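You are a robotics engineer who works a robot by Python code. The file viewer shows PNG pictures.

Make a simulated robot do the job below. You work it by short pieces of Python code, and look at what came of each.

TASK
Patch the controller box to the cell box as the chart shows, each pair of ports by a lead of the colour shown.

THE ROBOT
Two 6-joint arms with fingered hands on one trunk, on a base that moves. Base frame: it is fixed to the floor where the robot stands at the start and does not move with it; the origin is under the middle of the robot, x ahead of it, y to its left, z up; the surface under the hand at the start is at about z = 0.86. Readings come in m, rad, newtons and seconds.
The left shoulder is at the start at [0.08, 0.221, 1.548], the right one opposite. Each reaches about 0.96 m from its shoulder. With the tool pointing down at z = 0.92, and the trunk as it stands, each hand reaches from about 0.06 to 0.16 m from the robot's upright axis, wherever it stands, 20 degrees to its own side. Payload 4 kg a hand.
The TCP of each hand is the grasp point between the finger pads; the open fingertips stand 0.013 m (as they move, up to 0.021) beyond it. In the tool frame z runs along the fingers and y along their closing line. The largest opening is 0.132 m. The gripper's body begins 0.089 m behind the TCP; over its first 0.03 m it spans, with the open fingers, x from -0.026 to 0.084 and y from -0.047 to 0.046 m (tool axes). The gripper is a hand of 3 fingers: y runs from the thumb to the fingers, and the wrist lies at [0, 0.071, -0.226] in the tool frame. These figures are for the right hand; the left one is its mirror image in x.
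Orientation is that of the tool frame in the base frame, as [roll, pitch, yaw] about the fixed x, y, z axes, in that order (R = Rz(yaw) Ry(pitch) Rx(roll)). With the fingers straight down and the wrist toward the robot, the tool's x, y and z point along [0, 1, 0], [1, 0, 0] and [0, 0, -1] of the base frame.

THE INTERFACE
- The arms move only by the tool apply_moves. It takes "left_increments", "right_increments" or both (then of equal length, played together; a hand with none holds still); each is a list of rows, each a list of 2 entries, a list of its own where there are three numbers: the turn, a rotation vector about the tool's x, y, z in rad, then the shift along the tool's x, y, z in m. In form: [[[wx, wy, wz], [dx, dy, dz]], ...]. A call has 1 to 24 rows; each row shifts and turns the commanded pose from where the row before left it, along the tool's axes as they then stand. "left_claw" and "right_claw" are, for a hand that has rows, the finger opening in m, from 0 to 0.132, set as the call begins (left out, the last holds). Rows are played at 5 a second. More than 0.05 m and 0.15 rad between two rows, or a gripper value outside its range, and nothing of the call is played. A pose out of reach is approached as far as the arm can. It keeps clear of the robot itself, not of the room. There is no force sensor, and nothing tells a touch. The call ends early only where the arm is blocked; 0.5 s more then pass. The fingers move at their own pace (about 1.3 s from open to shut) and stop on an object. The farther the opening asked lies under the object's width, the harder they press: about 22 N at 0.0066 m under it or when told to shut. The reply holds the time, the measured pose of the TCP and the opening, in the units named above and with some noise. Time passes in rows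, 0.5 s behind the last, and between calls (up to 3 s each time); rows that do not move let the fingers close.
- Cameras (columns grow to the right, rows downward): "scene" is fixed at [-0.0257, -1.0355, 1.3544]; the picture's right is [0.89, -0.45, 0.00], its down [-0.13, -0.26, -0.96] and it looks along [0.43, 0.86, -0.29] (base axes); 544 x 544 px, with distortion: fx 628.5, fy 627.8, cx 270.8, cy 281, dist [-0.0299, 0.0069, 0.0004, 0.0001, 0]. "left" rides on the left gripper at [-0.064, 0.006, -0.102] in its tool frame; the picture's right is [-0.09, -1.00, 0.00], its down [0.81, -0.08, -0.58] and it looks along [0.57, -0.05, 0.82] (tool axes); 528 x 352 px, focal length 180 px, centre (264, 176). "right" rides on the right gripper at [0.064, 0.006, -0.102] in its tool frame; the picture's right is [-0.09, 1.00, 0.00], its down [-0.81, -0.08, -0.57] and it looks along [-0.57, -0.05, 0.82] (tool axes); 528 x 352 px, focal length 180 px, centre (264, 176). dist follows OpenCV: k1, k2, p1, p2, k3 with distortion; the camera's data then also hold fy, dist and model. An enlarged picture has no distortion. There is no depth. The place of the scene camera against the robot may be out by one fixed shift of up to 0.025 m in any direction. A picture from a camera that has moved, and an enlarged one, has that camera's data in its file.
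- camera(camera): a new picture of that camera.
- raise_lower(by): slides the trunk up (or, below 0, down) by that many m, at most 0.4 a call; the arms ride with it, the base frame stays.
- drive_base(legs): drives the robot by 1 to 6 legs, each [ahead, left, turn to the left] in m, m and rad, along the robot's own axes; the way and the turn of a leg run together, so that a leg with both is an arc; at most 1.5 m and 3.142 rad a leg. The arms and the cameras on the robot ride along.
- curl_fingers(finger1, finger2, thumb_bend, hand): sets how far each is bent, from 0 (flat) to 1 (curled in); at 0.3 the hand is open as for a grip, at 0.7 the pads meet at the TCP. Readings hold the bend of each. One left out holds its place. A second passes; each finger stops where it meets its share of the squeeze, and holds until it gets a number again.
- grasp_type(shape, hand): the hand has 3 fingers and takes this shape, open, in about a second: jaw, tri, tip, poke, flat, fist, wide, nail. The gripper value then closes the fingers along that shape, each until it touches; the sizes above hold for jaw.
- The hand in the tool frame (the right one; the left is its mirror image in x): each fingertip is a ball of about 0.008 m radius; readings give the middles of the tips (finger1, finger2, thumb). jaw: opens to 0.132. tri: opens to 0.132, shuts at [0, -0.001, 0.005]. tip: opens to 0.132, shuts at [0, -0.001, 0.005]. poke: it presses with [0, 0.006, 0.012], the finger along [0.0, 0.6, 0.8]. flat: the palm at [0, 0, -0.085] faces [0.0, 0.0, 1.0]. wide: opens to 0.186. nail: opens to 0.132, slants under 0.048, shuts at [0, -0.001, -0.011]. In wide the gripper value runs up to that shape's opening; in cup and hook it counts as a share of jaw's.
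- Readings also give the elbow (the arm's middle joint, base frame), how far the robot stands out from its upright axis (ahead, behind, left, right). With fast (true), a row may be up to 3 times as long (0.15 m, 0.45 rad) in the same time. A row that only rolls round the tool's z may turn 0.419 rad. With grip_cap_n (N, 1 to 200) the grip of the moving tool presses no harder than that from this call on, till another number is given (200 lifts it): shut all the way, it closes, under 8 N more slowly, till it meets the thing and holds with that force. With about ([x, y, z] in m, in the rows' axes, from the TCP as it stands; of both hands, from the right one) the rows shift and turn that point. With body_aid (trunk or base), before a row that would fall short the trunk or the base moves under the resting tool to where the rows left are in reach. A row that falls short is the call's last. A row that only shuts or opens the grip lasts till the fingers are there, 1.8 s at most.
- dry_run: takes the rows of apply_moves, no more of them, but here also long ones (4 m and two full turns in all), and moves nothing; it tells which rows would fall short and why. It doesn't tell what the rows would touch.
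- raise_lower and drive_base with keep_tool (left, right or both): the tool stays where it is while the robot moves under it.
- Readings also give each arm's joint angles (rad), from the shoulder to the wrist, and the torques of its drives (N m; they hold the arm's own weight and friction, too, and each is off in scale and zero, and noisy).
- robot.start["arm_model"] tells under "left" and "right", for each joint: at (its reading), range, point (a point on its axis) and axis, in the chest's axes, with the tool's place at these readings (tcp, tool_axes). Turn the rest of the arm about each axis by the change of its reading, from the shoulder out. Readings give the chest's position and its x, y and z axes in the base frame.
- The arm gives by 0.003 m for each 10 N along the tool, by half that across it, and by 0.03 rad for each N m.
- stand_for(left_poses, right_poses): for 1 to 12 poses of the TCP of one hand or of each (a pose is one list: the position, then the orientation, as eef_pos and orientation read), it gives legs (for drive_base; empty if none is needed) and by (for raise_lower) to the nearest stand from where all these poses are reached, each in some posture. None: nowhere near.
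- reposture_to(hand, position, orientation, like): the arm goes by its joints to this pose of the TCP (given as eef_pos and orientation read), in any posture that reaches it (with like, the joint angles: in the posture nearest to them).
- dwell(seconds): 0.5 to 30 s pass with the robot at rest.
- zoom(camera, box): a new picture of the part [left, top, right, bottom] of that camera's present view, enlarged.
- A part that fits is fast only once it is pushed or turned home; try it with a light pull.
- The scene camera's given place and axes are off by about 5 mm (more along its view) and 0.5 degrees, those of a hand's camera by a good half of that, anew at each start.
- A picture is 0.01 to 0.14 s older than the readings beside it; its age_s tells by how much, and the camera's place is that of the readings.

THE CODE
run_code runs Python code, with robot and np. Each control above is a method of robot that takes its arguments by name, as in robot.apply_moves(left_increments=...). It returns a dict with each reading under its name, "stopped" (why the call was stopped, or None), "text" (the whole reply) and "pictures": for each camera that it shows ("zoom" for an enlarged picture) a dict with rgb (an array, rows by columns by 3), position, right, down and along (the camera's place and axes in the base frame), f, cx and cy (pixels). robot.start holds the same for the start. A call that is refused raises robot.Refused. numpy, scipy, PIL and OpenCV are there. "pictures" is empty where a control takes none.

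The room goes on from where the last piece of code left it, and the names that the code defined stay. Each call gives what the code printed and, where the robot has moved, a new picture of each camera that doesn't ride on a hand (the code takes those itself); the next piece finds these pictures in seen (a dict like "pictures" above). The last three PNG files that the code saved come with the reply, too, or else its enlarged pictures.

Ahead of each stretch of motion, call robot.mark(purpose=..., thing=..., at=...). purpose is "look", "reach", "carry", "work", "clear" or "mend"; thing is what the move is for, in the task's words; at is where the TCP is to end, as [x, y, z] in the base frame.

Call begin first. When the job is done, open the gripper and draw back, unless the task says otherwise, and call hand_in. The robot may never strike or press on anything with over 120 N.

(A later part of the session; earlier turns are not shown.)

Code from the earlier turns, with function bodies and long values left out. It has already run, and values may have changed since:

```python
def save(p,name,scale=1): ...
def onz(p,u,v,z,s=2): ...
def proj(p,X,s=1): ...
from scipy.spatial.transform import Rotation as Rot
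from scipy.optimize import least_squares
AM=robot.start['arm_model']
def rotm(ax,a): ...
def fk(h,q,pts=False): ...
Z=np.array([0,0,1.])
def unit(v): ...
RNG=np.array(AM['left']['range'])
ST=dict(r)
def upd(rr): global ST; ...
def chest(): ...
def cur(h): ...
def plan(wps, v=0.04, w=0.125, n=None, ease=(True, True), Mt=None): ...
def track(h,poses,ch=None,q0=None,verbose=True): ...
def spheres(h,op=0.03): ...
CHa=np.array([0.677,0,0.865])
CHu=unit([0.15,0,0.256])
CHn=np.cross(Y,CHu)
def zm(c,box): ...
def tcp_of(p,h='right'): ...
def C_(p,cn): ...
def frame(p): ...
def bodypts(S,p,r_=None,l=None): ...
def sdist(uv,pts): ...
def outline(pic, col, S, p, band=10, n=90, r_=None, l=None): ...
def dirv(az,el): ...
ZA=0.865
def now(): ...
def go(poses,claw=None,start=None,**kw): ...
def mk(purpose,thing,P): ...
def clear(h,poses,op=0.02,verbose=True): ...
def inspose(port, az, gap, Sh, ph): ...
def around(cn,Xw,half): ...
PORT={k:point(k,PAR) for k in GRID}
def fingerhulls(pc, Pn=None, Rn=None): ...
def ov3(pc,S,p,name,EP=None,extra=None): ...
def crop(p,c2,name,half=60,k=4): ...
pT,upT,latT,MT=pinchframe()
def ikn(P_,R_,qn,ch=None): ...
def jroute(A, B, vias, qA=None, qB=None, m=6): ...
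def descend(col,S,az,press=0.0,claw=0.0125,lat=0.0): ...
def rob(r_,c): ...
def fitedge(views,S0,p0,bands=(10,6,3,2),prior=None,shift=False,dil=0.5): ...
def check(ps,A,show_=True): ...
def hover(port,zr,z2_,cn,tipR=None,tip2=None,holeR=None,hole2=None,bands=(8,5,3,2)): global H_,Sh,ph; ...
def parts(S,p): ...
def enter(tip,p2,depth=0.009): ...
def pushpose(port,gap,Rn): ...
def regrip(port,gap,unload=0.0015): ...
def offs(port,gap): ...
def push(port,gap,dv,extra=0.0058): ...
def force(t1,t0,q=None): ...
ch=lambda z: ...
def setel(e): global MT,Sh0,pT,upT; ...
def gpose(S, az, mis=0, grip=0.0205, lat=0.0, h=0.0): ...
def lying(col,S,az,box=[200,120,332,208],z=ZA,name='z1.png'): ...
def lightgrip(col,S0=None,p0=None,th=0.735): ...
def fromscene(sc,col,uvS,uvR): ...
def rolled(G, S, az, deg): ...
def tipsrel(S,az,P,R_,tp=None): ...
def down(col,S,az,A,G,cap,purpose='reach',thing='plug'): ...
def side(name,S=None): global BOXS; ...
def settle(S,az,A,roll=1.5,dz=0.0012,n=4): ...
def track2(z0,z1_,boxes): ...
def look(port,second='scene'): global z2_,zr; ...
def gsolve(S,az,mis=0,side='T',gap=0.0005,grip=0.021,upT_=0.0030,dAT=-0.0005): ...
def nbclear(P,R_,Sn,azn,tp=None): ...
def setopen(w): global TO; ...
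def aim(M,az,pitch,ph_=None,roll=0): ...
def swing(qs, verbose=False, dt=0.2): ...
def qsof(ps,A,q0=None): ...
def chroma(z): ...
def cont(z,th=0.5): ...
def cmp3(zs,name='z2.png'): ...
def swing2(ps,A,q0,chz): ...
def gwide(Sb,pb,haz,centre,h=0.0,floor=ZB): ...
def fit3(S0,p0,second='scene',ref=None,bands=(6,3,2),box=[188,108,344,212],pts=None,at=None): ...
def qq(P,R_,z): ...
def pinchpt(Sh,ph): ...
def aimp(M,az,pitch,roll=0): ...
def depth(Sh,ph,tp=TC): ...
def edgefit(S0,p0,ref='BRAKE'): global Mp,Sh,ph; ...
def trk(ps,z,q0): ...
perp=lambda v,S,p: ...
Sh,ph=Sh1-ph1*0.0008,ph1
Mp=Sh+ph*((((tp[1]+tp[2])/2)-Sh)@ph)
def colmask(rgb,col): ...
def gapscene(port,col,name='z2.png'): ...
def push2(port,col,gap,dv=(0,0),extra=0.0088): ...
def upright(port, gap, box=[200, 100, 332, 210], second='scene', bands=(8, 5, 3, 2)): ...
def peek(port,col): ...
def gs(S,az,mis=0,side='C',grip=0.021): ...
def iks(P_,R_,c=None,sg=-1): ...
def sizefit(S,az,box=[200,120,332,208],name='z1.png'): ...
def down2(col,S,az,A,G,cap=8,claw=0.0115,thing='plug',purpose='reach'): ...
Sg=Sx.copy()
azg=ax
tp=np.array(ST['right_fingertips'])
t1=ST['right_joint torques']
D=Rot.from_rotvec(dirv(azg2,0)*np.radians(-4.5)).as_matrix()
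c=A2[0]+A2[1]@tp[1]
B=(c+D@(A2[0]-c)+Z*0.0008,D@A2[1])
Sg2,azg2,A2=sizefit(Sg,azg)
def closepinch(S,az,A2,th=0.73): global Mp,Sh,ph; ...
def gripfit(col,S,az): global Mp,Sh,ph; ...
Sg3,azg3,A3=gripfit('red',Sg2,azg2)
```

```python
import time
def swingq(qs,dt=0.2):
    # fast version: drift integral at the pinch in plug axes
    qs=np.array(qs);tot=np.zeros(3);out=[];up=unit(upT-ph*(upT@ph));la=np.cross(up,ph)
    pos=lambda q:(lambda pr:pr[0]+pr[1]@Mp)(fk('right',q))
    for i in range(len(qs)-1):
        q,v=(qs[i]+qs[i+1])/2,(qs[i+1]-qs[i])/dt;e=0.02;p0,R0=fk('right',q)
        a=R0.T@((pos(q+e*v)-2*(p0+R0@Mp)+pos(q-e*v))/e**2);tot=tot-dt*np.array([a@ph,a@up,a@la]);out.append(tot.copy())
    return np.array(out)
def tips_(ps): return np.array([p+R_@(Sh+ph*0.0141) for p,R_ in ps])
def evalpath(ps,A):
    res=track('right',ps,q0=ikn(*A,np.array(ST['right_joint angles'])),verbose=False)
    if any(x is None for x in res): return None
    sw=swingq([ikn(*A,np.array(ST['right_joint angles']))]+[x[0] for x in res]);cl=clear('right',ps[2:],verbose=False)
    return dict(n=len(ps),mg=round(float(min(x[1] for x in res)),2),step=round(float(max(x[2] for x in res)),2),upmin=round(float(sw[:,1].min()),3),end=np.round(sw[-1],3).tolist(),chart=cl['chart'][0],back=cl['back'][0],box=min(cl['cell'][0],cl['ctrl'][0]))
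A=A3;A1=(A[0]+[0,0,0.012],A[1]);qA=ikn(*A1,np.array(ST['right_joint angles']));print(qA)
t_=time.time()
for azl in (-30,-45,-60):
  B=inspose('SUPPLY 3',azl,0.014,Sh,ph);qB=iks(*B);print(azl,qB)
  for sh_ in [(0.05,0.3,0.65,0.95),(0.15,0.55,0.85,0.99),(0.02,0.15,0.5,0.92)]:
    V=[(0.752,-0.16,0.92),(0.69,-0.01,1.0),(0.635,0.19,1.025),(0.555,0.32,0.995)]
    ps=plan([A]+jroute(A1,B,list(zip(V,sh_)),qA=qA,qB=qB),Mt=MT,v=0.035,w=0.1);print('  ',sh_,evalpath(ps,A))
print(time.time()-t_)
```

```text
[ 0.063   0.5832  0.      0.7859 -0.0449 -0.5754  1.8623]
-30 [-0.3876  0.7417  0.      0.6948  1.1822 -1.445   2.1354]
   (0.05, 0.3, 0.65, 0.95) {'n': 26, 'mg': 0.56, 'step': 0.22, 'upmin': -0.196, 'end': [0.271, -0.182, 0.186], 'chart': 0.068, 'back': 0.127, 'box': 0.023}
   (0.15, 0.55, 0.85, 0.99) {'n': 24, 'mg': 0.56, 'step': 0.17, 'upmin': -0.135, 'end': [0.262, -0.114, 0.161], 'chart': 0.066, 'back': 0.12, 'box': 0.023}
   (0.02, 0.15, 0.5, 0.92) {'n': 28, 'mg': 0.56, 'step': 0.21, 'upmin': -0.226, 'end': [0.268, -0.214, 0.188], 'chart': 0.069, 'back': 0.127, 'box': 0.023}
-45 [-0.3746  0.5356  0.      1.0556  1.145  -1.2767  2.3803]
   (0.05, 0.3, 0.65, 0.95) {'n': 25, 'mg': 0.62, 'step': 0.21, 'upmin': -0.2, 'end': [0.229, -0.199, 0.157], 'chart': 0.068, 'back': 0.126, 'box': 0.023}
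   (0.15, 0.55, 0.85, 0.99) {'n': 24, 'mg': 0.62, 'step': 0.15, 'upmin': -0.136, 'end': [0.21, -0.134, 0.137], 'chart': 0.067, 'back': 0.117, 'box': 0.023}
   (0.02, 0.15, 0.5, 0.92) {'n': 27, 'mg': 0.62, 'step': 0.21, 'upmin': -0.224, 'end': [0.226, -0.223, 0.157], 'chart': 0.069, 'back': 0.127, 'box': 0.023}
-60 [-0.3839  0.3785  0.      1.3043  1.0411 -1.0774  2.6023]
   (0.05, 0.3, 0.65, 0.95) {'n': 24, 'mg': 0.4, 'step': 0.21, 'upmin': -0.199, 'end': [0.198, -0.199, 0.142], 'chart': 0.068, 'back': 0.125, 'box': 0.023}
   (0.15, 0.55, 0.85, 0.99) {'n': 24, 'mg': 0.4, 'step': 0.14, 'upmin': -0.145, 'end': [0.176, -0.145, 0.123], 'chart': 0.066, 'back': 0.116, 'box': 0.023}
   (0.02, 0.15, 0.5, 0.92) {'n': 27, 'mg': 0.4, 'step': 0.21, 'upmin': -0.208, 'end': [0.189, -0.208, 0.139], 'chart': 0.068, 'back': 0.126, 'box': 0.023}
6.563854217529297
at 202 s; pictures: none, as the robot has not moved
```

```python
from scipy.interpolate import BSpline
JI=[0,1,3,4,5,6];_m=AM['right'];_ax=np.array([unit(_m['axis'][i]) for i in JI]);_pt=np.array([_m['point'][i] for i in JI]);_at=np.array([_m['at'][i] for i in JI])
_K=np.array([[[0,-a[2],a[1]],[a[2],0,-a[0]],[-a[1],a[0],0]] for a in _ax]);_K2=_K@_K;_T=Rot.from_matrix(np.array(_m['tool_axes']).T).as_matrix()
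def fkv(q,c,links=False):
    sh_=q.shape[:-1];Rm=np.broadcast_to(rotm(Z,c[3]),sh_+(3,3));t=np.broadcast_to(np.array(c[:3],float),sh_+(3,));P=[]
    for i in range(6):
        a=(q[...,i]-_at[i])[...,None,None];r=np.eye(3)+np.sin(a)*_K[i]+(1-np.cos(a))*_K2[i]
        pw=Rm@_pt[i]+t;P.append(pw);Rm=Rm@r;t=pw-Rm@_pt[i]
    pos=Rm@np.array(_m['tcp'])+t;Rt=Rm@_T
    return (pos,Rt,P) if links else (pos,Rt)
def boxdv(p,lo,hi):
    d=np.maximum(np.array(lo)-p,p-np.array(hi));return np.linalg.norm(np.maximum(d,0),axis=-1)+np.minimum(d.max(-1),0)
DONE=['END','IN 1','LAMP'];CAB={}
def capd(p,a,b):
    d=b-a;u=np.clip(((p-a)@d)/(d@d),0,1);return np.linalg.norm(p-a-u[...,None]*d,axis=-1)
def envd(p,skip=()):
    loc=np.stack([(p-CHa)@CHu,p[...,1],(p-CHa)@CHn],-1)
    D=[boxdv(p,(0.297,-0.9,0.7),(0.905,0.52,0.859)),0.905-p[...,0],0.515-p[...,1],boxdv(p,(0.338,0.100,0.8),(0.612,0.285,0.9185)),boxdv(p,(0.325,0.297,0.8),(0.607,0.495,0.9185)),
       boxdv(loc,(0,0.098,-0.003),(0.30,0.42,0.003)),boxdv(p,(0.78,0.13,0.85),(0.86,0.40,1.0))]
    pl=[capd(p,PORT[k],PORT[k]+[0,0,0.05])-0.006 for k in DONE if k not in skip]+[np.linalg.norm(p-PORT[k]-[0,0,0.058],axis=-1)-0.012 for k in DONE if k not in skip]
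    D.append(np.min(pl,0))
    cb=[capd(p,c[i],c[i+1])-0.003 for k,c in CAB.items() if k not in skip for i in range(len(c)-1)]
    D.append(np.min(cb,0) if cb else 9+0*p[...,0])
    return np.stack(D,-1)
ENVN=['table','back','left','cell','ctrl','chart','stand','plugs','cables']
def body(pos,Rt,P,op,held_):
    c,rad=spheres('right',op)
    ex=np.array([[0.012,0.034,-0.022],[-0.012,0.030,-0.020],[0,-0.030,-0.018],[0.012,0.045,-0.075],[-0.012,0.045,-0.075],[0,-0.040,-0.080]]);c=np.vstack([c,ex]);rad=np.r_[rad,0.010,0.010,0.011,0.013,0.013,0.015]
    if held_: c=np.vstack([c,Sh+ph*0.012,Sh-ph*0.004]);rad=np.r_[rad,0.002,0.005]
    p=pos[...,None,:]+np.einsum('...ij,kj->...ki',Rt,c)
    arm=np.stack([P[2]+(P[4]-P[2])*u for u in(0,0.25,0.5,0.75)],-2)
    return np.concatenate([p,arm],-2),np.r_[rad,0.07,0.06,0.05,0.045]
def optpath(A,B,N,qB=None,qA=None,vias=(),held_=False,upmin=-0.05,tether=None,op=0.02,margin=0.02,K=8,c=None,out=None,inn=None,zmin=None,skip=(),init=None,verbose=True,wv=30,nfev=60):
    # out/inn: (direction,length) the pinch leaves / arrives along
    c=c or chest();qA=(ikn(*A,np.array(ST['right_joint angles']),c) if qA is None else qA)[JI];qB=(iks(*B,c) if qB is None else qB)[JI]
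    Mt=Mp if held_ else MT;sp=np.ones(N);sp[0]=sp[-1]=0.3;sp[1]=sp[-2]=0.7;u=np.r_[0,np.cumsum(sp)]/sp.sum();u[-1]=1
    nc=K+2;kn=np.r_[[0]*3,np.linspace(0,1,nc-2),[1]*3];Bm=BSpline.design_matrix(u,kn,3).toarray();gr=np.array([kn[i+1:i+4].mean() for i in range(nc)])
    Q0=qA+np.outer(u,qB-qA)
    if init is not None: init=np.array(init)[:,JI];Q0=np.stack([np.interp(u,np.linspace(0,1,len(init)),init[:,j]) for j in range(6)],1)
    x0=np.linalg.lstsq(Bm[:,1:-1],Q0-np.outer(Bm[:,0],qA)-np.outer(Bm[:,-1],qB),rcond=None)[0].ravel()
    lo,hi=RNG[JI,0],RNG[JI,1];up=unit(upT-ph*(upT@ph));relu=lambda v:np.maximum(v,0)
    def traj(x): return np.einsum('nk,bkj->bnj',Bm[:,1:-1],x.reshape(len(x),K,6))+np.outer(Bm[:,0],qA)+np.outer(Bm[:,-1],qB)
    pe,Re,Pe=fkv(np.array([qA,qB]),c,True);be,rad=body(pe,Re,Pe,op,held_);De=envd(be,skip)-rad[:,None];Me=pe+Re@Mt
    jm=np.minimum(0.15,np.minimum(np.minimum(qA-lo,hi-qA),np.minimum(qB-lo,hi-qB)))
    def parts_(x):
        Q=traj(x);pos,Rt,P=fkv(Q,c,True);M=pos+Rt@Mt;dQ=np.diff(Q,axis=1);dM=np.diff(M,axis=1)
        dR=np.einsum('bnji,bnjk->bnik',Rt[:,:-1],Rt[:,1:]);w=0.5*np.stack([dR[...,2,1]-dR[...,1,2],dR[...,0,2]-dR[...,2,0],dR[...,1,0]-dR[...,0,1]],-1)
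        b,_=body(pos,Rt,P,op,held_);D=envd(b,skip)-rad[:,None]
        dA,dB=np.linalg.norm(M-Me[0],axis=-1),np.linalg.norm(M-Me[1],axis=-1)
        need=np.minimum(margin,np.minimum(De[0]+0.25*dA[...,None,None]-0.001,De[1]+0.25*dB[...,None,None]-0.001))
        R={'len':dM*4,'rot':w*1.0,'q':dQ*0.6,'acc':np.diff(dM,axis=1)*25,'qacc':np.diff(dQ,axis=1)*4,'lim':(relu(lo+jm-Q)+relu(Q-hi+jm))*10,
           'step':relu(np.linalg.norm(np.diff(pos,axis=1),axis=-1)-0.045)*150,'wstep':relu(np.linalg.norm(w,axis=-1)-0.138)*60,'qstep':relu(np.abs(dQ)-0.2)*20,'clear':relu(need-D).sum(-1)*60,'elbow':relu(0.3-Q[...,2])*5}
        for i,v in enumerate(vias):
            e=M[:,:-1]-np.array(v);s_=np.clip(-(e*dM).sum(-1)/((dM*dM).sum(-1)+1e-12),0,1);R['via%d'%i]=np.linalg.norm(e+s_[...,None]*dM,axis=-1).min(1)[:,None]*wv
        for nm,spec,d_,M0,sg,h in(('out',out,dA,Me[0],1,u<0.5),('in',inn,dB,Me[1],-1,u>0.5)):
            if spec is not None:
                v=unit(spec[0])*sg;e=M-M0;al=e@v;R[nm]=(e-relu(al)[...,None]*v)*(np.exp(-(d_/spec[1])**2)*h)[...,None]*120
        if tether is not None: R['tether']=relu(np.linalg.norm(M-tether[0],axis=-1)-tether[1])*60
        if zmin is not None: R['zmin']=relu(zmin(M)-M[...,2])*40
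        sw=None
        if held_:
            qm=(Q[:,1:]+Q[:,:-1])/2;p0,R0=fkv(qm,c);a=np.einsum('bnji,bnj->bni',R0,(M[:,1:]+M[:,:-1]-2*(p0+R0@Mt))*4/0.04)
            sw=np.cumsum(-0.2*np.stack([a@ph,a@up],-1),1);R['up']=relu(upmin-sw[...,1])*25;R['fw']=relu(np.abs(sw[...,0])-0.3)*10
        return R,Q,pos,Rt,D,sw,w
    F=lambda x:np.concatenate([v.reshape(len(x),-1) for v in parts_(x)[0].values()],1)
    def jac(x): f=F(np.vstack([x,x+1e-5*np.eye(len(x))]));return ((f[1:]-f[0])/1e-5).T
    s_=least_squares(lambda x:F(x[None])[0],x0,jac=jac,max_nfev=nfev,ftol=1e-4)
    R,Q,pos,Rt,D,sw,w=parts_(s_.x[None]);pos,Rt=pos[0],Rt[0]
    r0=Rot.from_matrix(A[1]@Rt[0].T).as_rotvec();r1=Rot.from_matrix(B[1]@Rt[-1].T).as_rotvec()
    ps=[(pos[i]+(A[0]-pos[0])*(1-u[i])+(B[0]-pos[-1])*u[i],Rot.from_rotvec(r0*(1-u[i])+r1*u[i]).as_matrix()@Rt[i]) for i in range(1,N+1)]
    info=dict(cost=round(float(s_.cost),2),pen={k:round(float((v**2).sum()/2),2) for k,v in R.items() if (v**2).sum()>0.04},clear={n_:round(float(D[0,2:-2,:,j].min()),3) for j,n_ in enumerate(ENVN) if D[0,2:-2,:,j].min()<0.04},
        wmax=round(float(np.linalg.norm(w[0],axis=-1).max()),3),vmax=round(float(np.linalg.norm(np.diff(pos,axis=0),axis=-1).max()),3))
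    if held_: info['upmin']=round(float(sw[0,:,1].min()),3);info['end']=np.round(sw[0,-1],3).tolist()
    if verbose: print(info)
    info['Q']=np.insert(Q[0],2,0,axis=1);info['sw']=sw;return ps,info
def showpath(ps,k=3): print([np.round(p+R_@MT,3).tolist() for p,R_ in ps[::k]])
t_=time.time()
for azl in (-30,-50):
  B=inspose('SUPPLY 3',azl,0.014,Sh,ph)
  for N in (30,40):
    ps,inf=optpath(A,B,N,vias=[(0.645,0.13,1.01)],held_=True,upmin=-0.05,tether=(PORT['LAMP']+[0,0,0.04],0.41),out=(Z,0.015),inn=(-Z,0.02));showpath(ps,4)
print(time.time()-t_)
```

```text
{'cost': 0.59, 'pen': {'len': 0.14, 'rot': 0.07, 'q': 0.06, 'acc': 0.15, 'qacc': 0.14}, 'clear': {'table': 0.009, 'ctrl': 0.033, 'chart': 0.032}, 'wmax': 0.085, 'vmax': 0.036, 'upmin': -0.051, 'end': [0.165, -0.024]}
[[0.775, -0.187, 0.87], [0.784, -0.175, 0.892], [0.788, -0.122, 0.9], [0.762, -0.042, 0.925], [0.696, 0.056, 0.98], [0.622, 0.174, 1.018], [0.562, 0.288, 1.011], [0.533, 0.334, 0.974]]
{'cost': 0.24, 'pen': {'len': 0.09, 'rot': 0.04, 'q': 0.03, 'acc': 0.05, 'qacc': 0.02}, 'clear': {'table': 0.009, 'ctrl': 0.027, 'chart': 0.038}, 'wmax': 0.068, 'vmax': 0.022, 'upmin': -0.05, 'end': [0.073, -0.045]}
[[0.775, -0.187, 0.869], [0.772, -0.175, 0.898], [0.761, -0.132, 0.921], [0.74, -0.068, 0.946], [0.71, 0.003, 0.972], [0.673, 0.078, 0.997], [0.633, 0.155, 1.014], [0.593, 0.233, 1.02], [0.557, 0.298, 1.014], [0.535, 0.332, 0.992]]
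{'cost': 0.79, 'pen': {'len': 0.14, 'rot': 0.13, 'q': 0.08, 'acc': 0.2, 'qacc': 0.21}, 'clear': {'table': 0.013, 'ctrl': 0.034, 'chart': 0.027}, 'wmax': 0.113, 'vmax': 0.035, 'upmin': -0.052, 'end': [0.235, -0.05]}
[[0.775, -0.187, 0.871], [0.786, -0.146, 0.893], [0.792, -0.065, 0.899], [0.765, 0.008, 0.923], [0.698, 0.068, 0.972], [0.632, 0.155, 1.016], [0.575, 0.278, 1.014], [0.534, 0.334, 0.975]]
{'cost': 0.49, 'pen': {'len': 0.1, 'rot': 0.12, 'q': 0.06, 'acc': 0.09, 'qacc': 0.1}, 'clear': {'table': 0.011, 'ctrl': 0.029, 'chart': 0.033}, 'wmax': 0.107, 'vmax': 0.025, 'upmin': -0.051, 'end': [0.223, -0.05]}
[[0.775, -0.187, 0.87], [0.782, -0.166, 0.896], [0.792, -0.109, 0.907], [0.787, -0.042, 0.921], [0.761, 0.015, 0.944], [0.71, 0.06, 0.974], [0.655, 0.116, 1.006], [0.613, 0.191, 1.018], [0.575, 0.278, 1.015], [0.539, 0.329, 0.995]]
16.91294288635254
at 202 s; pictures: none, as the robot has not moved
```

```python
A=now();B=inspose('SUPPLY 3',-30,0.014,Sh,ph)
ps,inf=optpath(A,B,42,vias=[(0.752,-0.11,0.955),(0.65,0.13,1.01)],held_=True,upmin=-0.04,tether=(PORT['LAMP']+[0,0,0.04],0.412),out=(Z,0.015),inn=(-Z,0.02));showpath(ps,4)
print(np.round(inf['sw'][0,::3,1],3));ok=check(ps,A);print(np.round(swing(qsof(ps,A))[::6,1],3))
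```

```text
{'cost': 0.28, 'pen': {'len': 0.1, 'rot': 0.05, 'q': 0.03, 'acc': 0.06, 'qacc': 0.04}, 'clear': {'table': 0.01, 'ctrl': 0.029, 'chart': 0.033}, 'wmax': 0.072, 'vmax': 0.025, 'upmin': -0.04, 'end': [0.079, -0.038]}
[[0.775, -0.187, 0.87], [0.773, -0.18, 0.899], [0.765, -0.157, 0.926], [0.753, -0.115, 0.952], [0.746, -0.061, 0.963], [0.721, 0.005, 0.978], [0.679, 0.081, 0.999], [0.631, 0.167, 1.014], [0.587, 0.255, 1.014], [0.549, 0.316, 1.006], [0.533, 0.334, 0.973]]
[-0.    -0.002 -0.003 -0.007 -0.012 -0.018 -0.025 -0.034 -0.039 -0.04  -0.039 -0.038 -0.037 -0.037]
right 42 rows; far: [] min margin 0.29 max step 0.06 end q [-0.39  0.74  0.    0.69  1.18 -1.44  2.14]
right clear {'table': (0.002, 0, 2), 'back': (0.098, 17, 8), 'left': (0.155, 40, 2), 'cell': (0.037, 41, 0), 'ctrl': (0.023, 41, 0), 'chart': (0.036, 24, 8)}
every row is in reach
[-0.    -0.003 -0.012 -0.026 -0.04  -0.039 -0.038]
at 202 s; pictures: scene, 877_zoom.png
```

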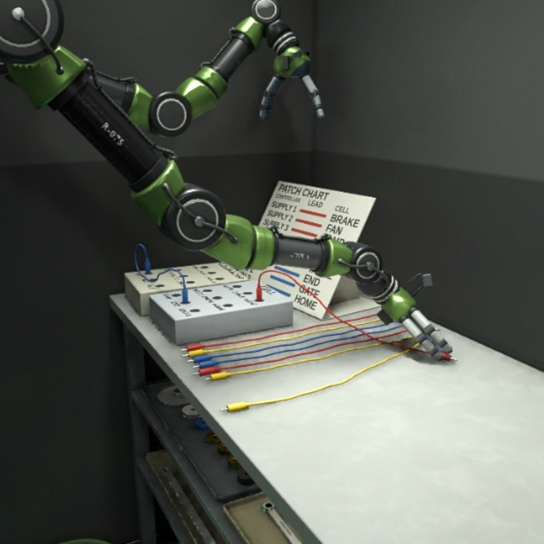

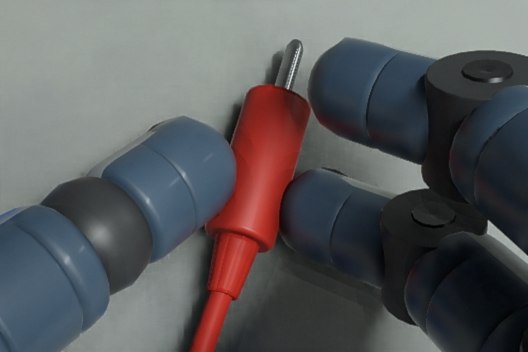

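```python
mk('carry','red lead plug to SUPPLY 3',B[0]);go(ps[:20],start=A);tp=np.array(ST['right_fingertips']);print(tp.tolist(),np.linalg.norm(tp[1]-tp[2])*1e3)
save(zm('right',[200,120,332,208]),'z1.png',2);save(zm('scene',[200,180,480,400]),'z2.png',2)
```

```text
t 206.4 err [-0.1551  0.8767 -2.2726] mm [ 0.0006  0.0029 -0.0023] w 0.0161 cz 1.4503
[[0.0125, 0.0209, 0.0045], [-0.0124, 0.0098, 0.0034], [-0.0004, -0.0081, 0.0037]] 21.552262062252304
at 206 s; pictures: scene, z1.png, z2.png
```

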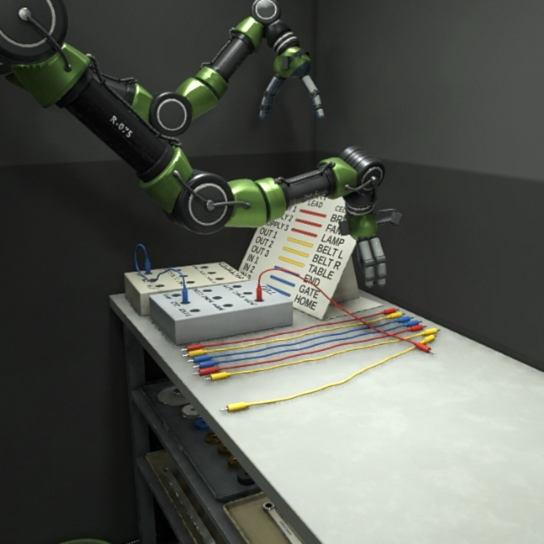

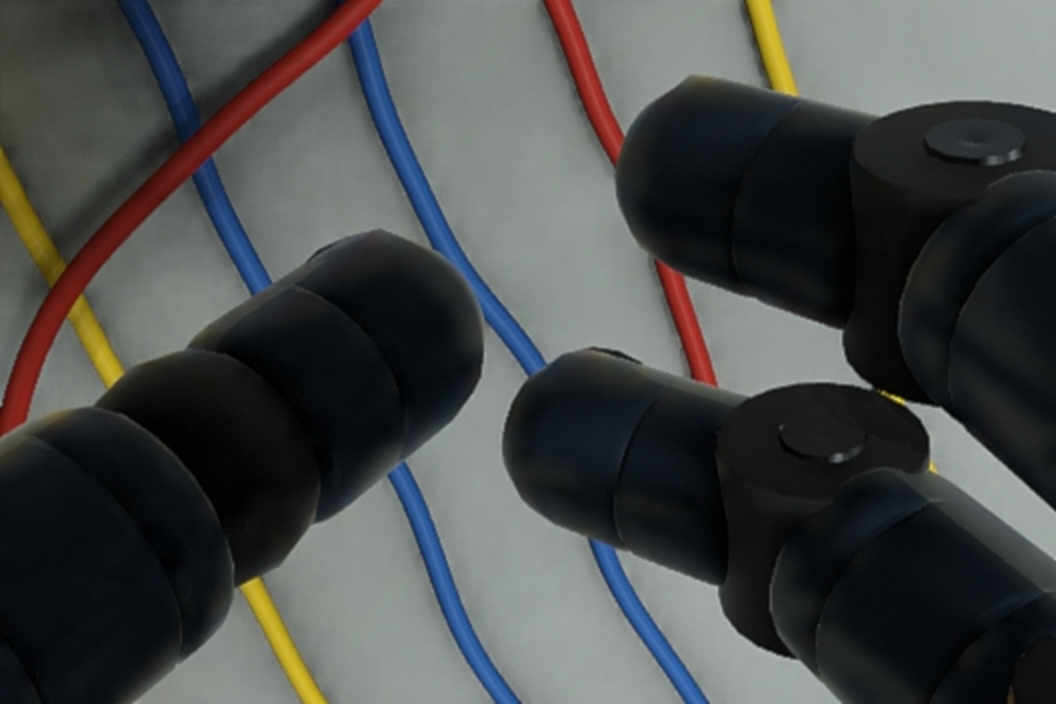

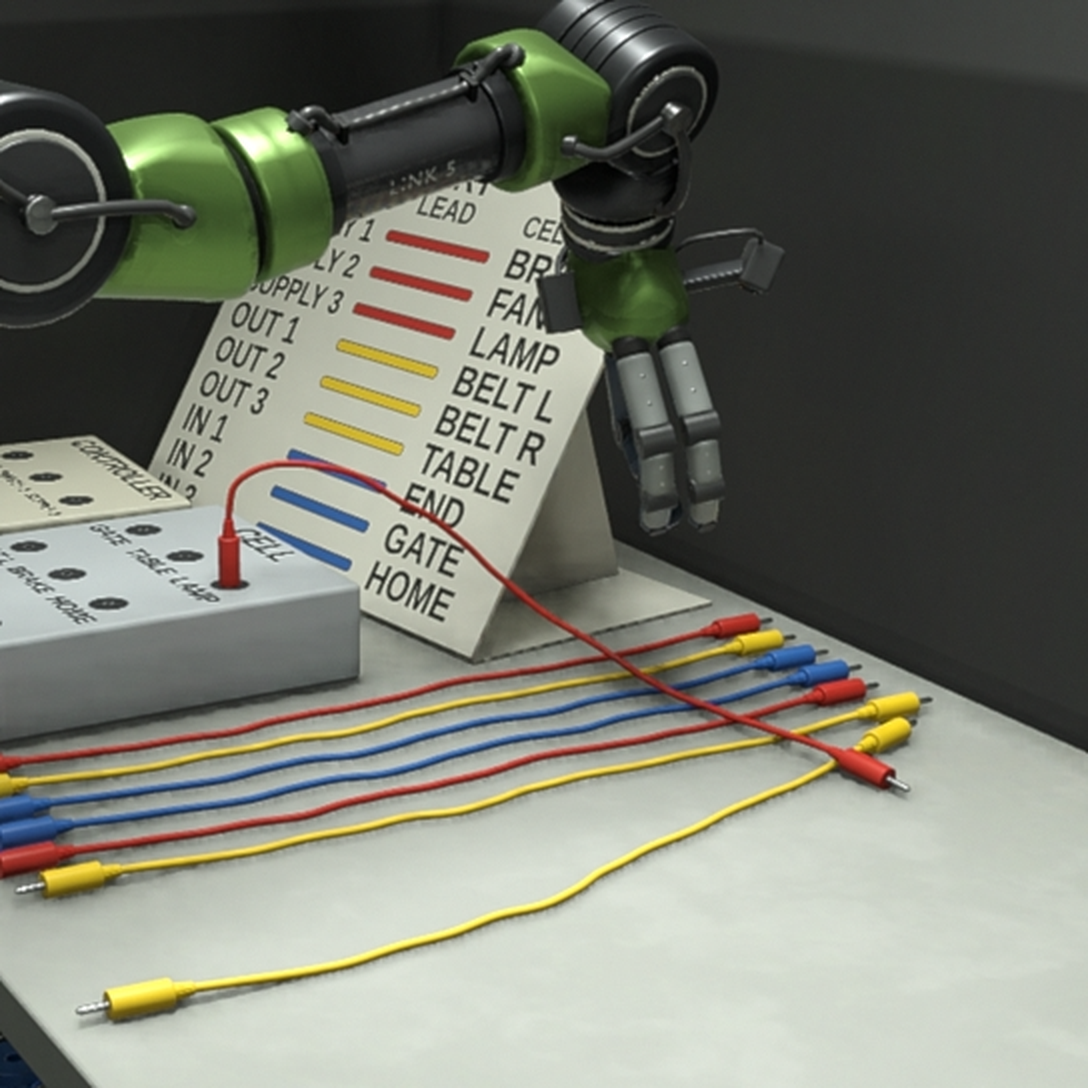

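```python
Pl,Rl=cur('left');tl=Pl+np.array(ST['left_fingertips'])@Rl.T;print(tl,Rl)
zs_=around('scene',Pl,45.5);save(zs_,'z1.png',2)
sc=C_(zs_,'scene');c=proj(sc,tl[2],2);crop(zs_,c,'z2.png',100,5)
zs_=around('scene',np.array([0.76,-0.15,0.865]),45.5);save(zs_,'z3.png',2);sc=C_(zs_,'scene')
```

```text
[[0.7043 0.4162 1.2989]
 [0.6852 0.4026 1.2991]
 [0.7847 0.2903 1.301 ]] [[-0.7999 -0.6001 -0.0032]
 [-0.6001  0.7999 -0.0057]
 [ 0.006  -0.0026 -1.    ]]
at 206 s; pictures: z1.png, z2.png, z3.png
```

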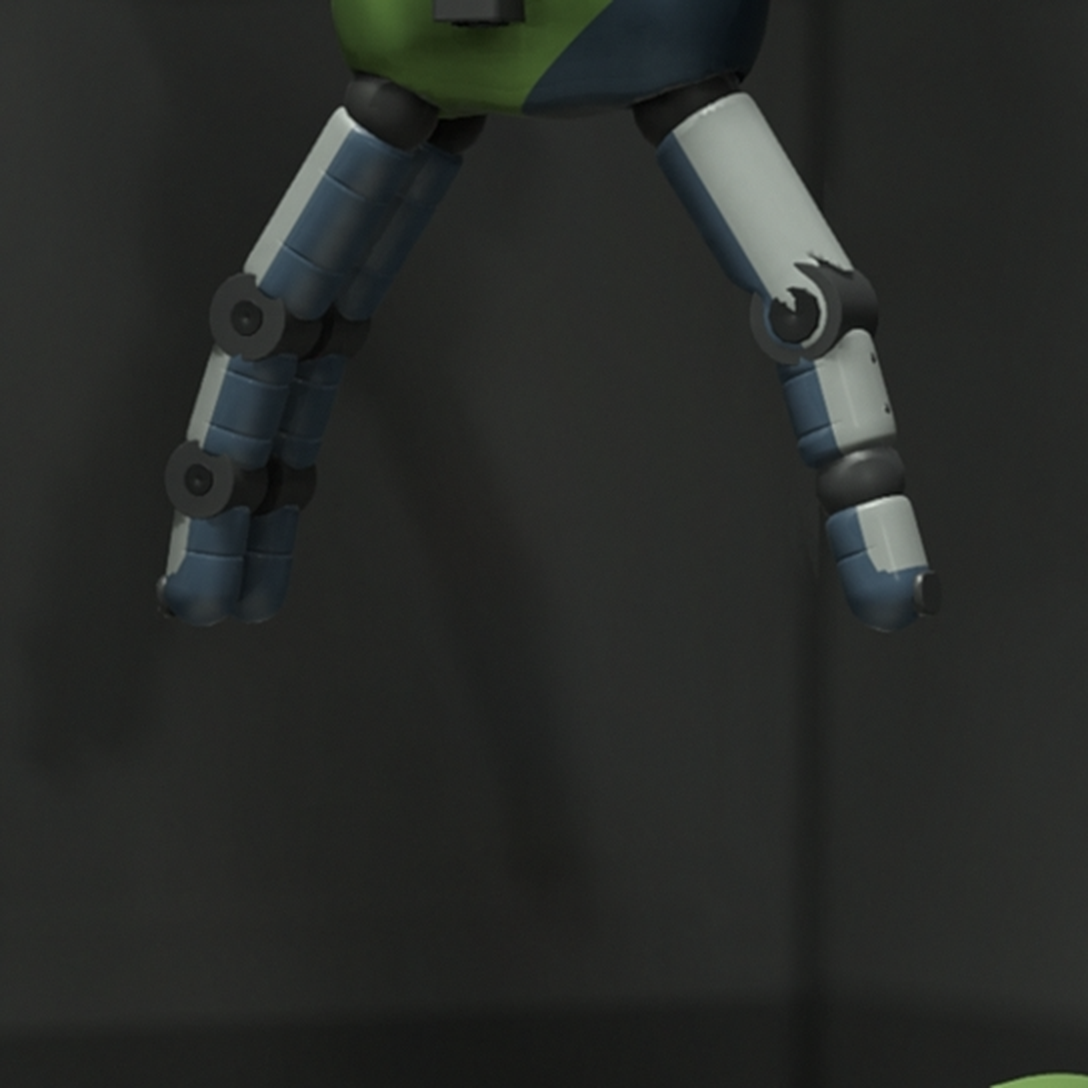

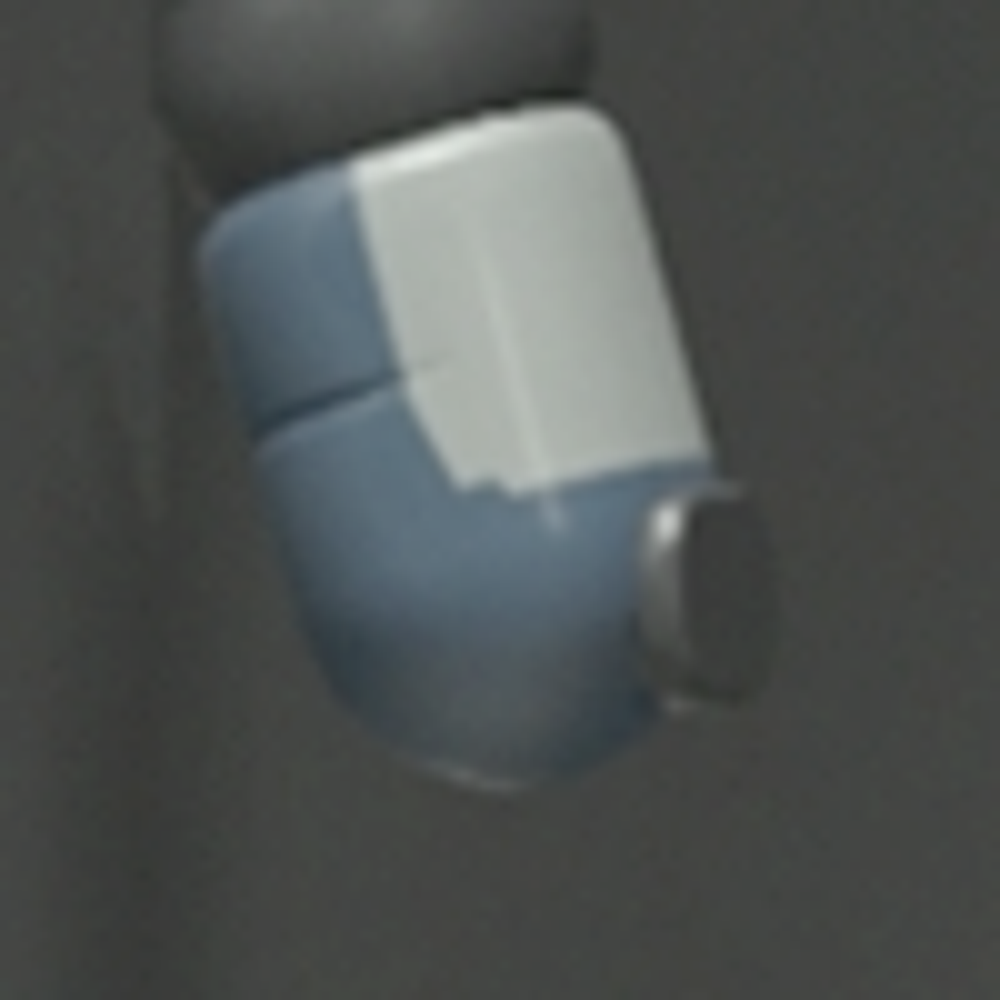

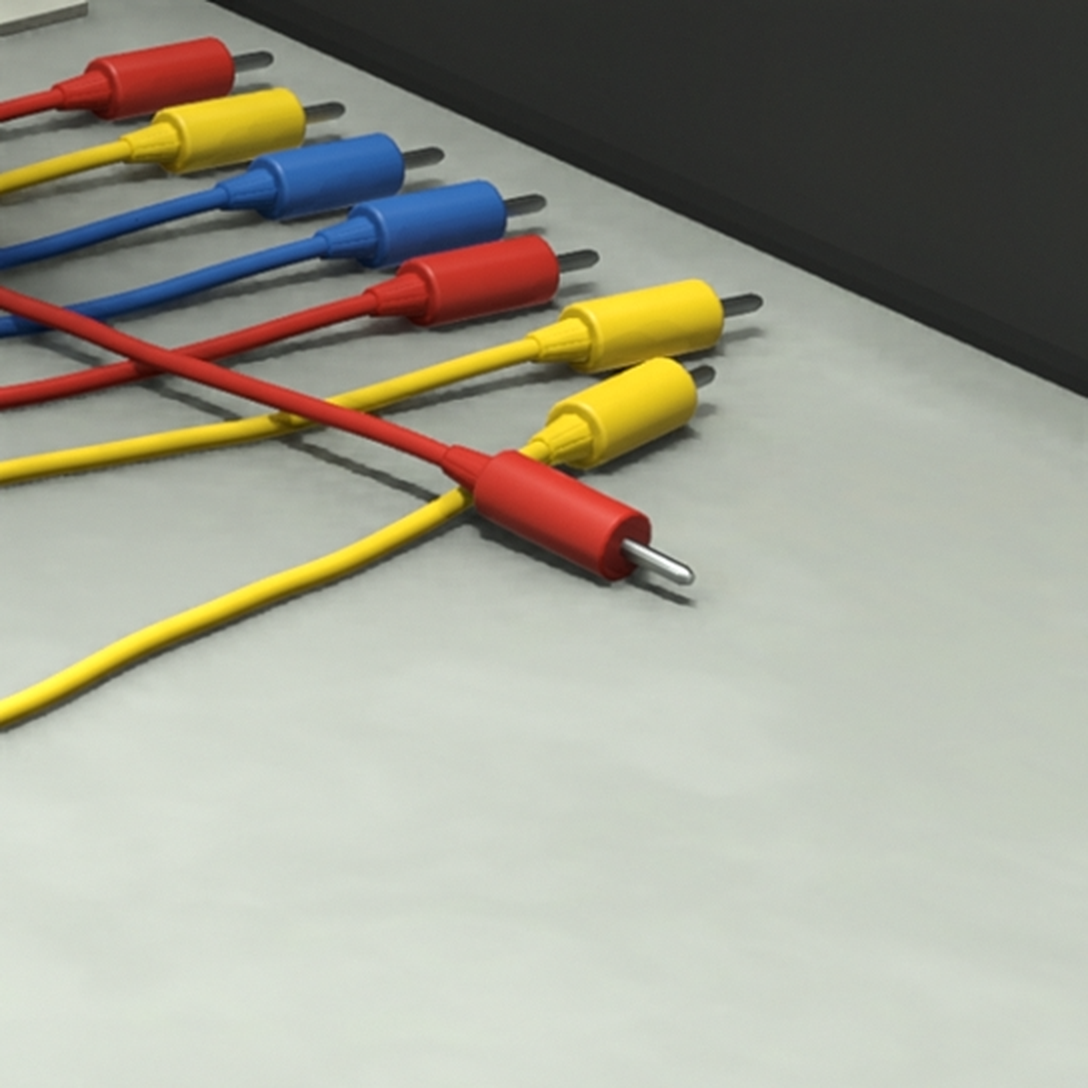

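```python
a,b=onz(sc,626,546,ZA+0.0003),onz(sc,492,480,ZA+0.004);print(a,b,np.linalg.norm(a-b))
z_=around('right',(a+b)/2,44);rc=C_(z_,'right');Pn,Rn=tcp_of(z_)
S2,p2,EP,e,sh,pp=fitedge([(sc,[],1),(rc,fingerhulls(rc,Pn,Rn),1)],a,unit(a-b),bands=(8,5,3,2),shift=0.003)
print(S2,p2,np.degrees(np.arctan2(p2[1],p2[0])),np.degrees(np.arcsin(p2[2])),e,sh)
ov3(pp[0],S2,p2,'z1.png',EP[0]);ov3(pp[1],S2,p2,'z2.png',EP[1]);print(proj(rc,a,2))
```

```text
[ 0.7709 -0.1583  0.8653] [ 0.7639 -0.1327  0.869 ] 0.02687032855758745
[ 0.7719 -0.1585  0.8639] [ 0.2431 -0.956  -0.1642] -75.73414535307322 -9.451576422458846 0.5147987807708704 [-0.      0.      0.1839  4.4237 -1.4437 -0.0518]
[631.6444 251.4247]
at 206 s; pictures: z1.png, z2.png
```

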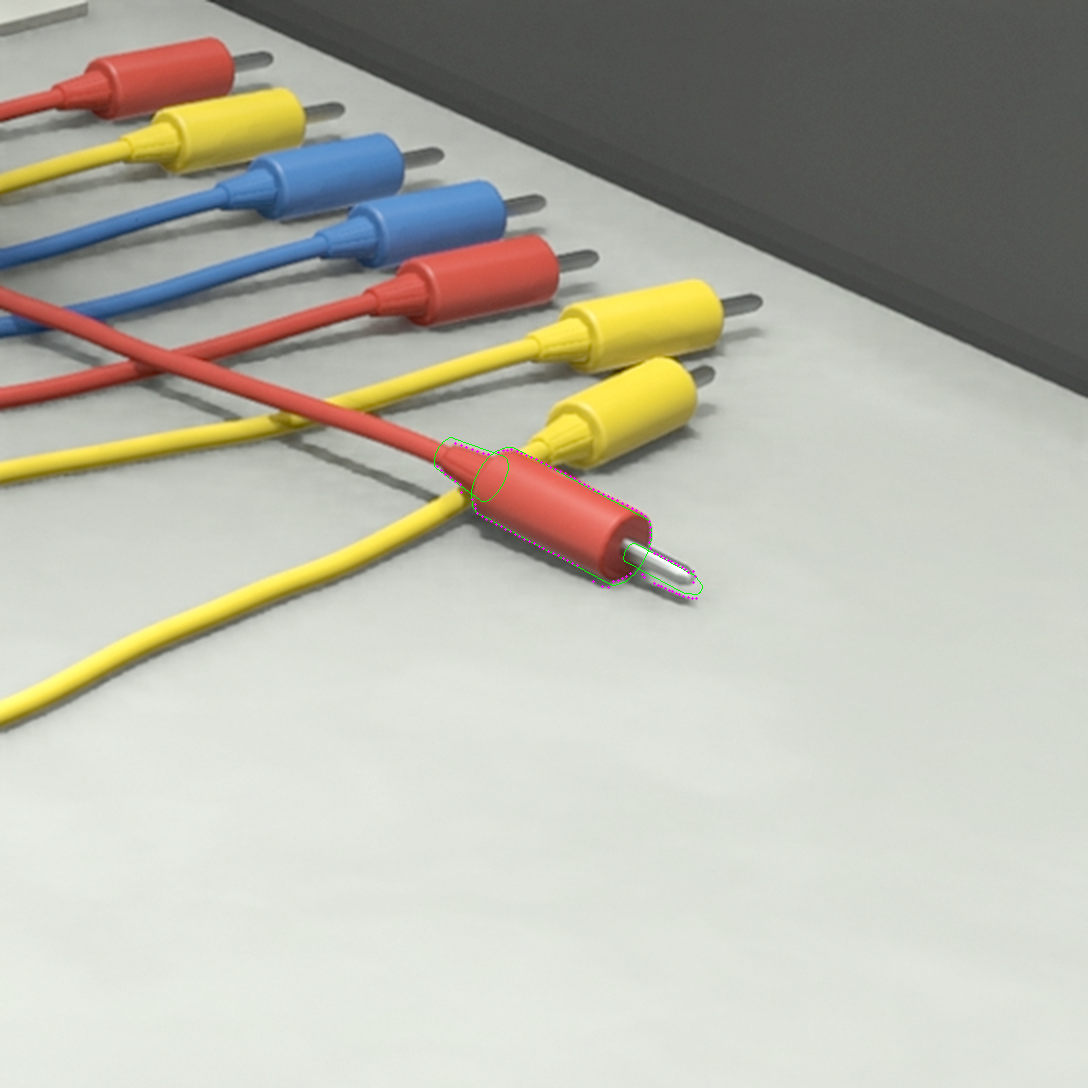

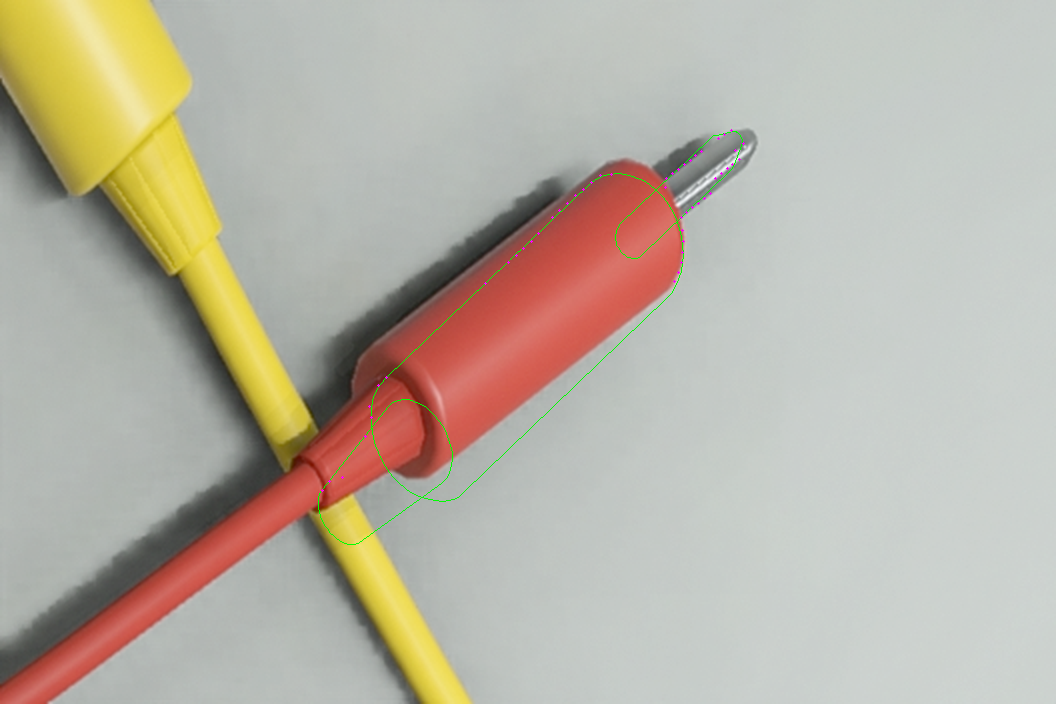

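```python
def fitcol(pcs,col,S0,p0,bands=(30,16,8,4,3),shift=0.002,table=None,names=('z1.png','z2.png'),prior=None):
    # first view is the reference; the others may shift in their picture plane
    a,b=frame(p0);nv=len(pcs);x=np.r_[S0,0,0,np.zeros(2*nv)];g=lambda x:(x[:3],unit(p0+a*x[3]+b*x[4]))
    mpp=[np.linalg.norm(S0-pc['position'])/pc['f'] for pc in pcs]
    def P_(x): return [dict(pc,cx=pc['cx']+x[5+2*i],cy=pc['cy']+x[6+2*i]) for i,pc in enumerate(pcs)]
    for band in bands:
        EP=[outline(pc,col,*g(x),band=max(2.5,band*mpp[0]/mpp[i])) for i,pc in enumerate(P_(x))]
        def f(y):
            S,p=g(y);bp=bodypts(S,p);res=[]
            for i,(pc,e) in enumerate(zip(P_(y),EP)):
                if len(e): res.append(rob(sdist(proj(pc,bp),e),max(0.5,band/6)))
                res.append(y[5+2*i:7+2*i]*mpp[i]/(shift if i else 1e-5))
            if table is not None: res.append([(min(S[2],S[2]-p[2]*0.0282)-table)/0.0003])
            if prior: res.append(prior(S,p))
            return np.concatenate(res)
        s_=least_squares(f,x,x_scale=[1e-3]*3+[0.05]*2+[1]*(2*nv));x=s_.x
    S,p=g(x)
    for pc,nm in zip(P_(x),names): ov3(pc,S,p,nm)
    print('S',S,'az %.1f tilt %.1f fit %.2f'%(np.degrees(np.arctan2(p[1],p[0])),np.degrees(np.arcsin(p[2])),np.median(np.abs(s_.fun))),[len(e) for e in EP],'shift mm',np.round(x[7:9]*mpp[-1]*1e3,1));return S,p
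Sr,pr=fitcol([rc,sc],'red',np.array([0.7725,-0.158,0.865]),dirv(np.radians(-73),np.radians(-6)),table=ZA)
def cable2(pc,uvs,z): return np.array([onz(pc,u,v,zz) for (u,v),zz in zip(uvs,np.broadcast_to(z,len(uvs)))])
cy=cable2(rc,[(130,140),(195,250),(290,430),(345,530),(440,700)],[0.865,0.865,0.864,0.863,0.862])
l_=np.cross(Z,unit([pr[0],pr[1],0]));print(np.round(np.c_[-(cy-Sr)@unit([pr[0],pr[1],0]),(cy-Sr)@l_]*1e3,1))
```

```text
S [ 0.7726 -0.1589  0.8675] az -80.2 tilt 4.8 fit 0.69 [49, 24] shift mm [-0.8  1.6]
[[ 38.1  32. ]
 [ 36.9  21.7]
 [ 35.3   4.2]
 [ 33.9  -6.3]
 [ 31.7 -25.4]]
at 206 s; pictures: z1.png, z2.png
```

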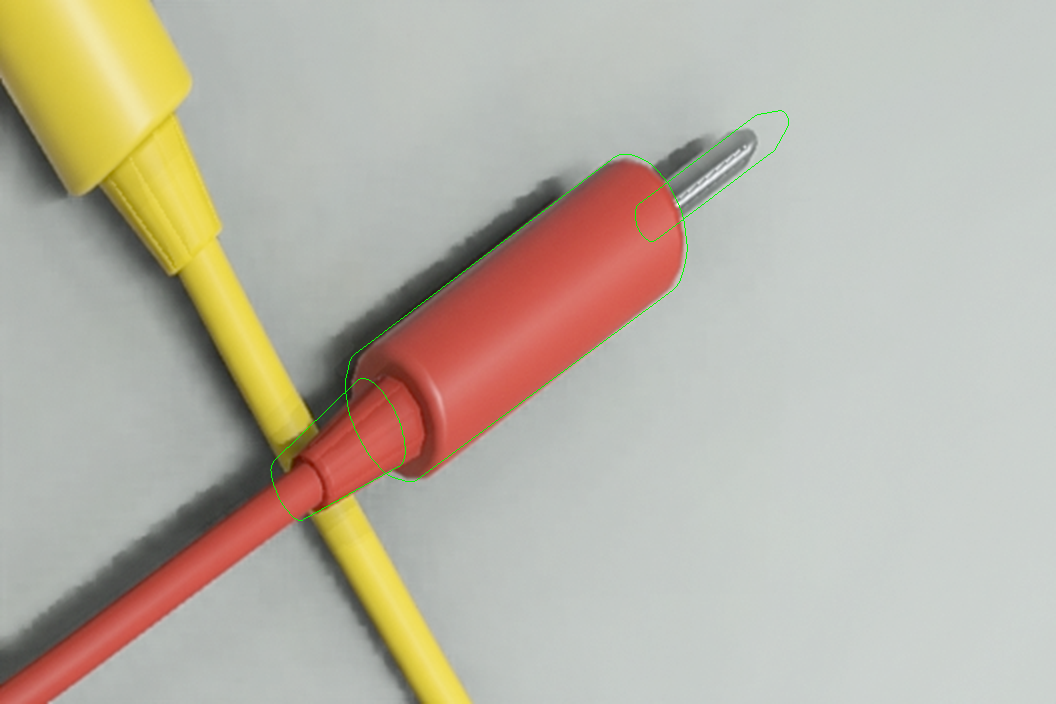

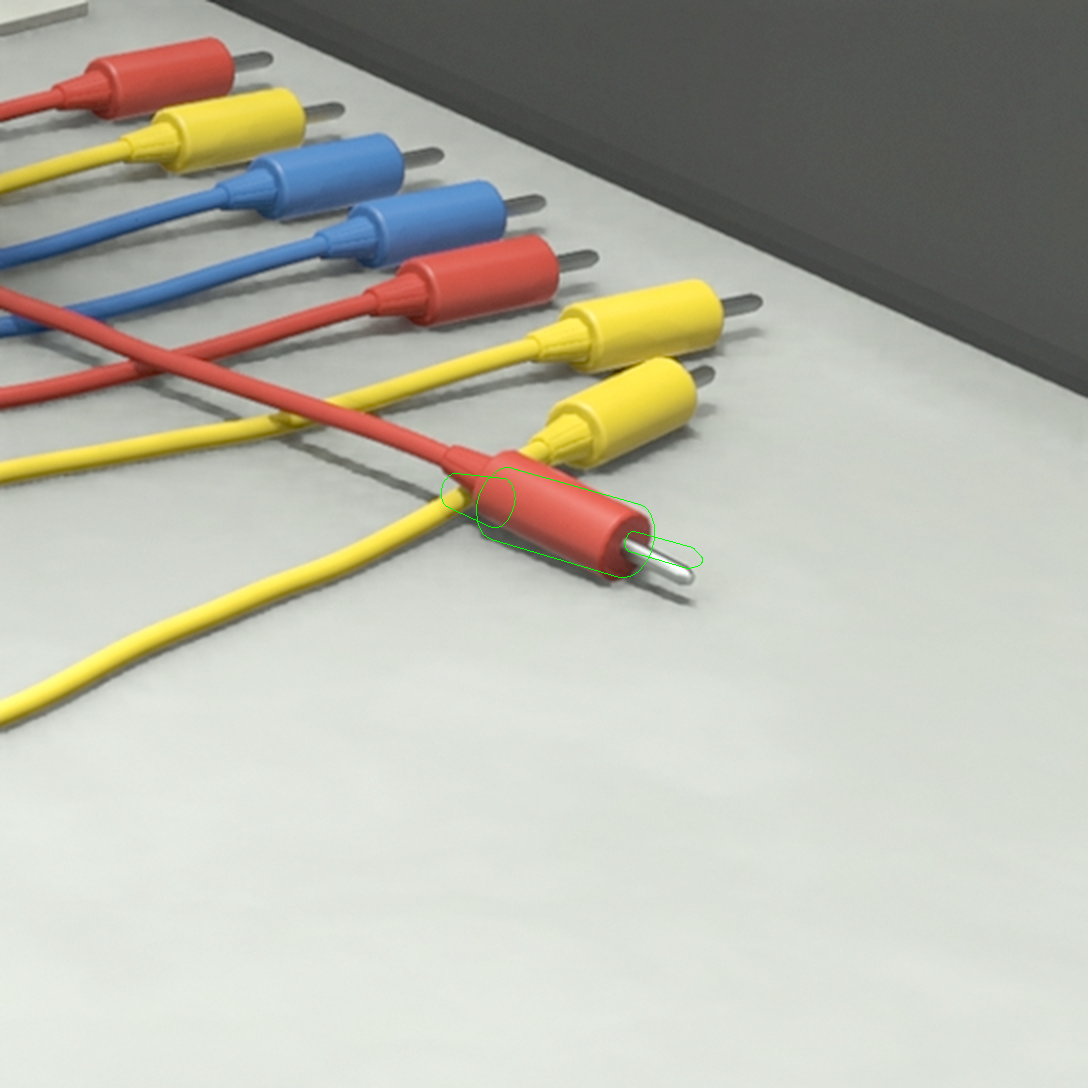

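```python
def fitpts(pcs,uvs,S0,az0,zS=ZA,names=('z1.png','z2.png'),shift=0.003):
    # uvs per view: pin tip, sleeve end (pixels of the doubled pictures); the shoulder lies at height zS
    mpp=[np.linalg.norm(S0-pc['position'])/pc['f']/2 for pc in pcs]
    def f(y):
        S=np.r_[y[:2],y[6]];p=dirv(y[2],y[3]);X=np.array([S+p*0.0141,S-p*0.038]);res=[]
        for i,(pc,uv) in enumerate(zip(pcs,uvs)): res.append(((proj(pc,X,2)-np.array(uv))*mpp[i]+(y[4:6] if i else 0)).ravel()/0.0003)
        return np.r_[np.concatenate(res),y[4:6]/shift,[(y[6]-zS)/0.0005 if zS else 0]]
    s_=least_squares(f,np.r_[S0[:2],az0,0,0,0,S0[2]],x_scale=[1e-3,1e-3,.05,.05,1e-3,1e-3,1e-3]);y=s_.x;S=np.r_[y[:2],y[6]];p=dirv(y[2],y[3])
    for i,(pc,nm) in enumerate(zip(pcs,names)): ov3(dict(pc,cx=pc['cx']+(y[4]/mpp[i]/2 if i else 0),cy=pc['cy']+(y[5]/mpp[i]/2 if i else 0)),S,p,nm)
    print('S',S,'az %.1f tilt %.1f'%tuple(np.degrees(y[2:4])),'shift',y[4:6]*1e3,'res',np.round(s_.fun*0.3,1));return S,p
Sr,pr=fitpts([rc,sc],[[(755,132),(308,486)],[(695,579),(446,456)]],np.array([0.7725,-0.158,0.865]),np.radians(-75))
l_=np.cross(Z,unit([pr[0],pr[1],0]));print(np.round(np.c_[-(cy-Sr)@unit([pr[0],pr[1],0]),(cy-Sr)@l_]*1e3,1))
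```

```text
S [ 0.7726 -0.159   0.8652] az -79.8 tilt -4.9 shift [-1.8516 -0.2782] res [-0.3  0.   0.3 -0.  -0.3 -0.3  0.3  0.3 -0.2 -0.   0.1]
[[ 38.   32.3]
 [ 36.8  21.9]
 [ 35.4   4.5]
 [ 34.1  -6. ]
 [ 32.  -25.1]]
at 206 s; pictures: z1.png, z2.png
```

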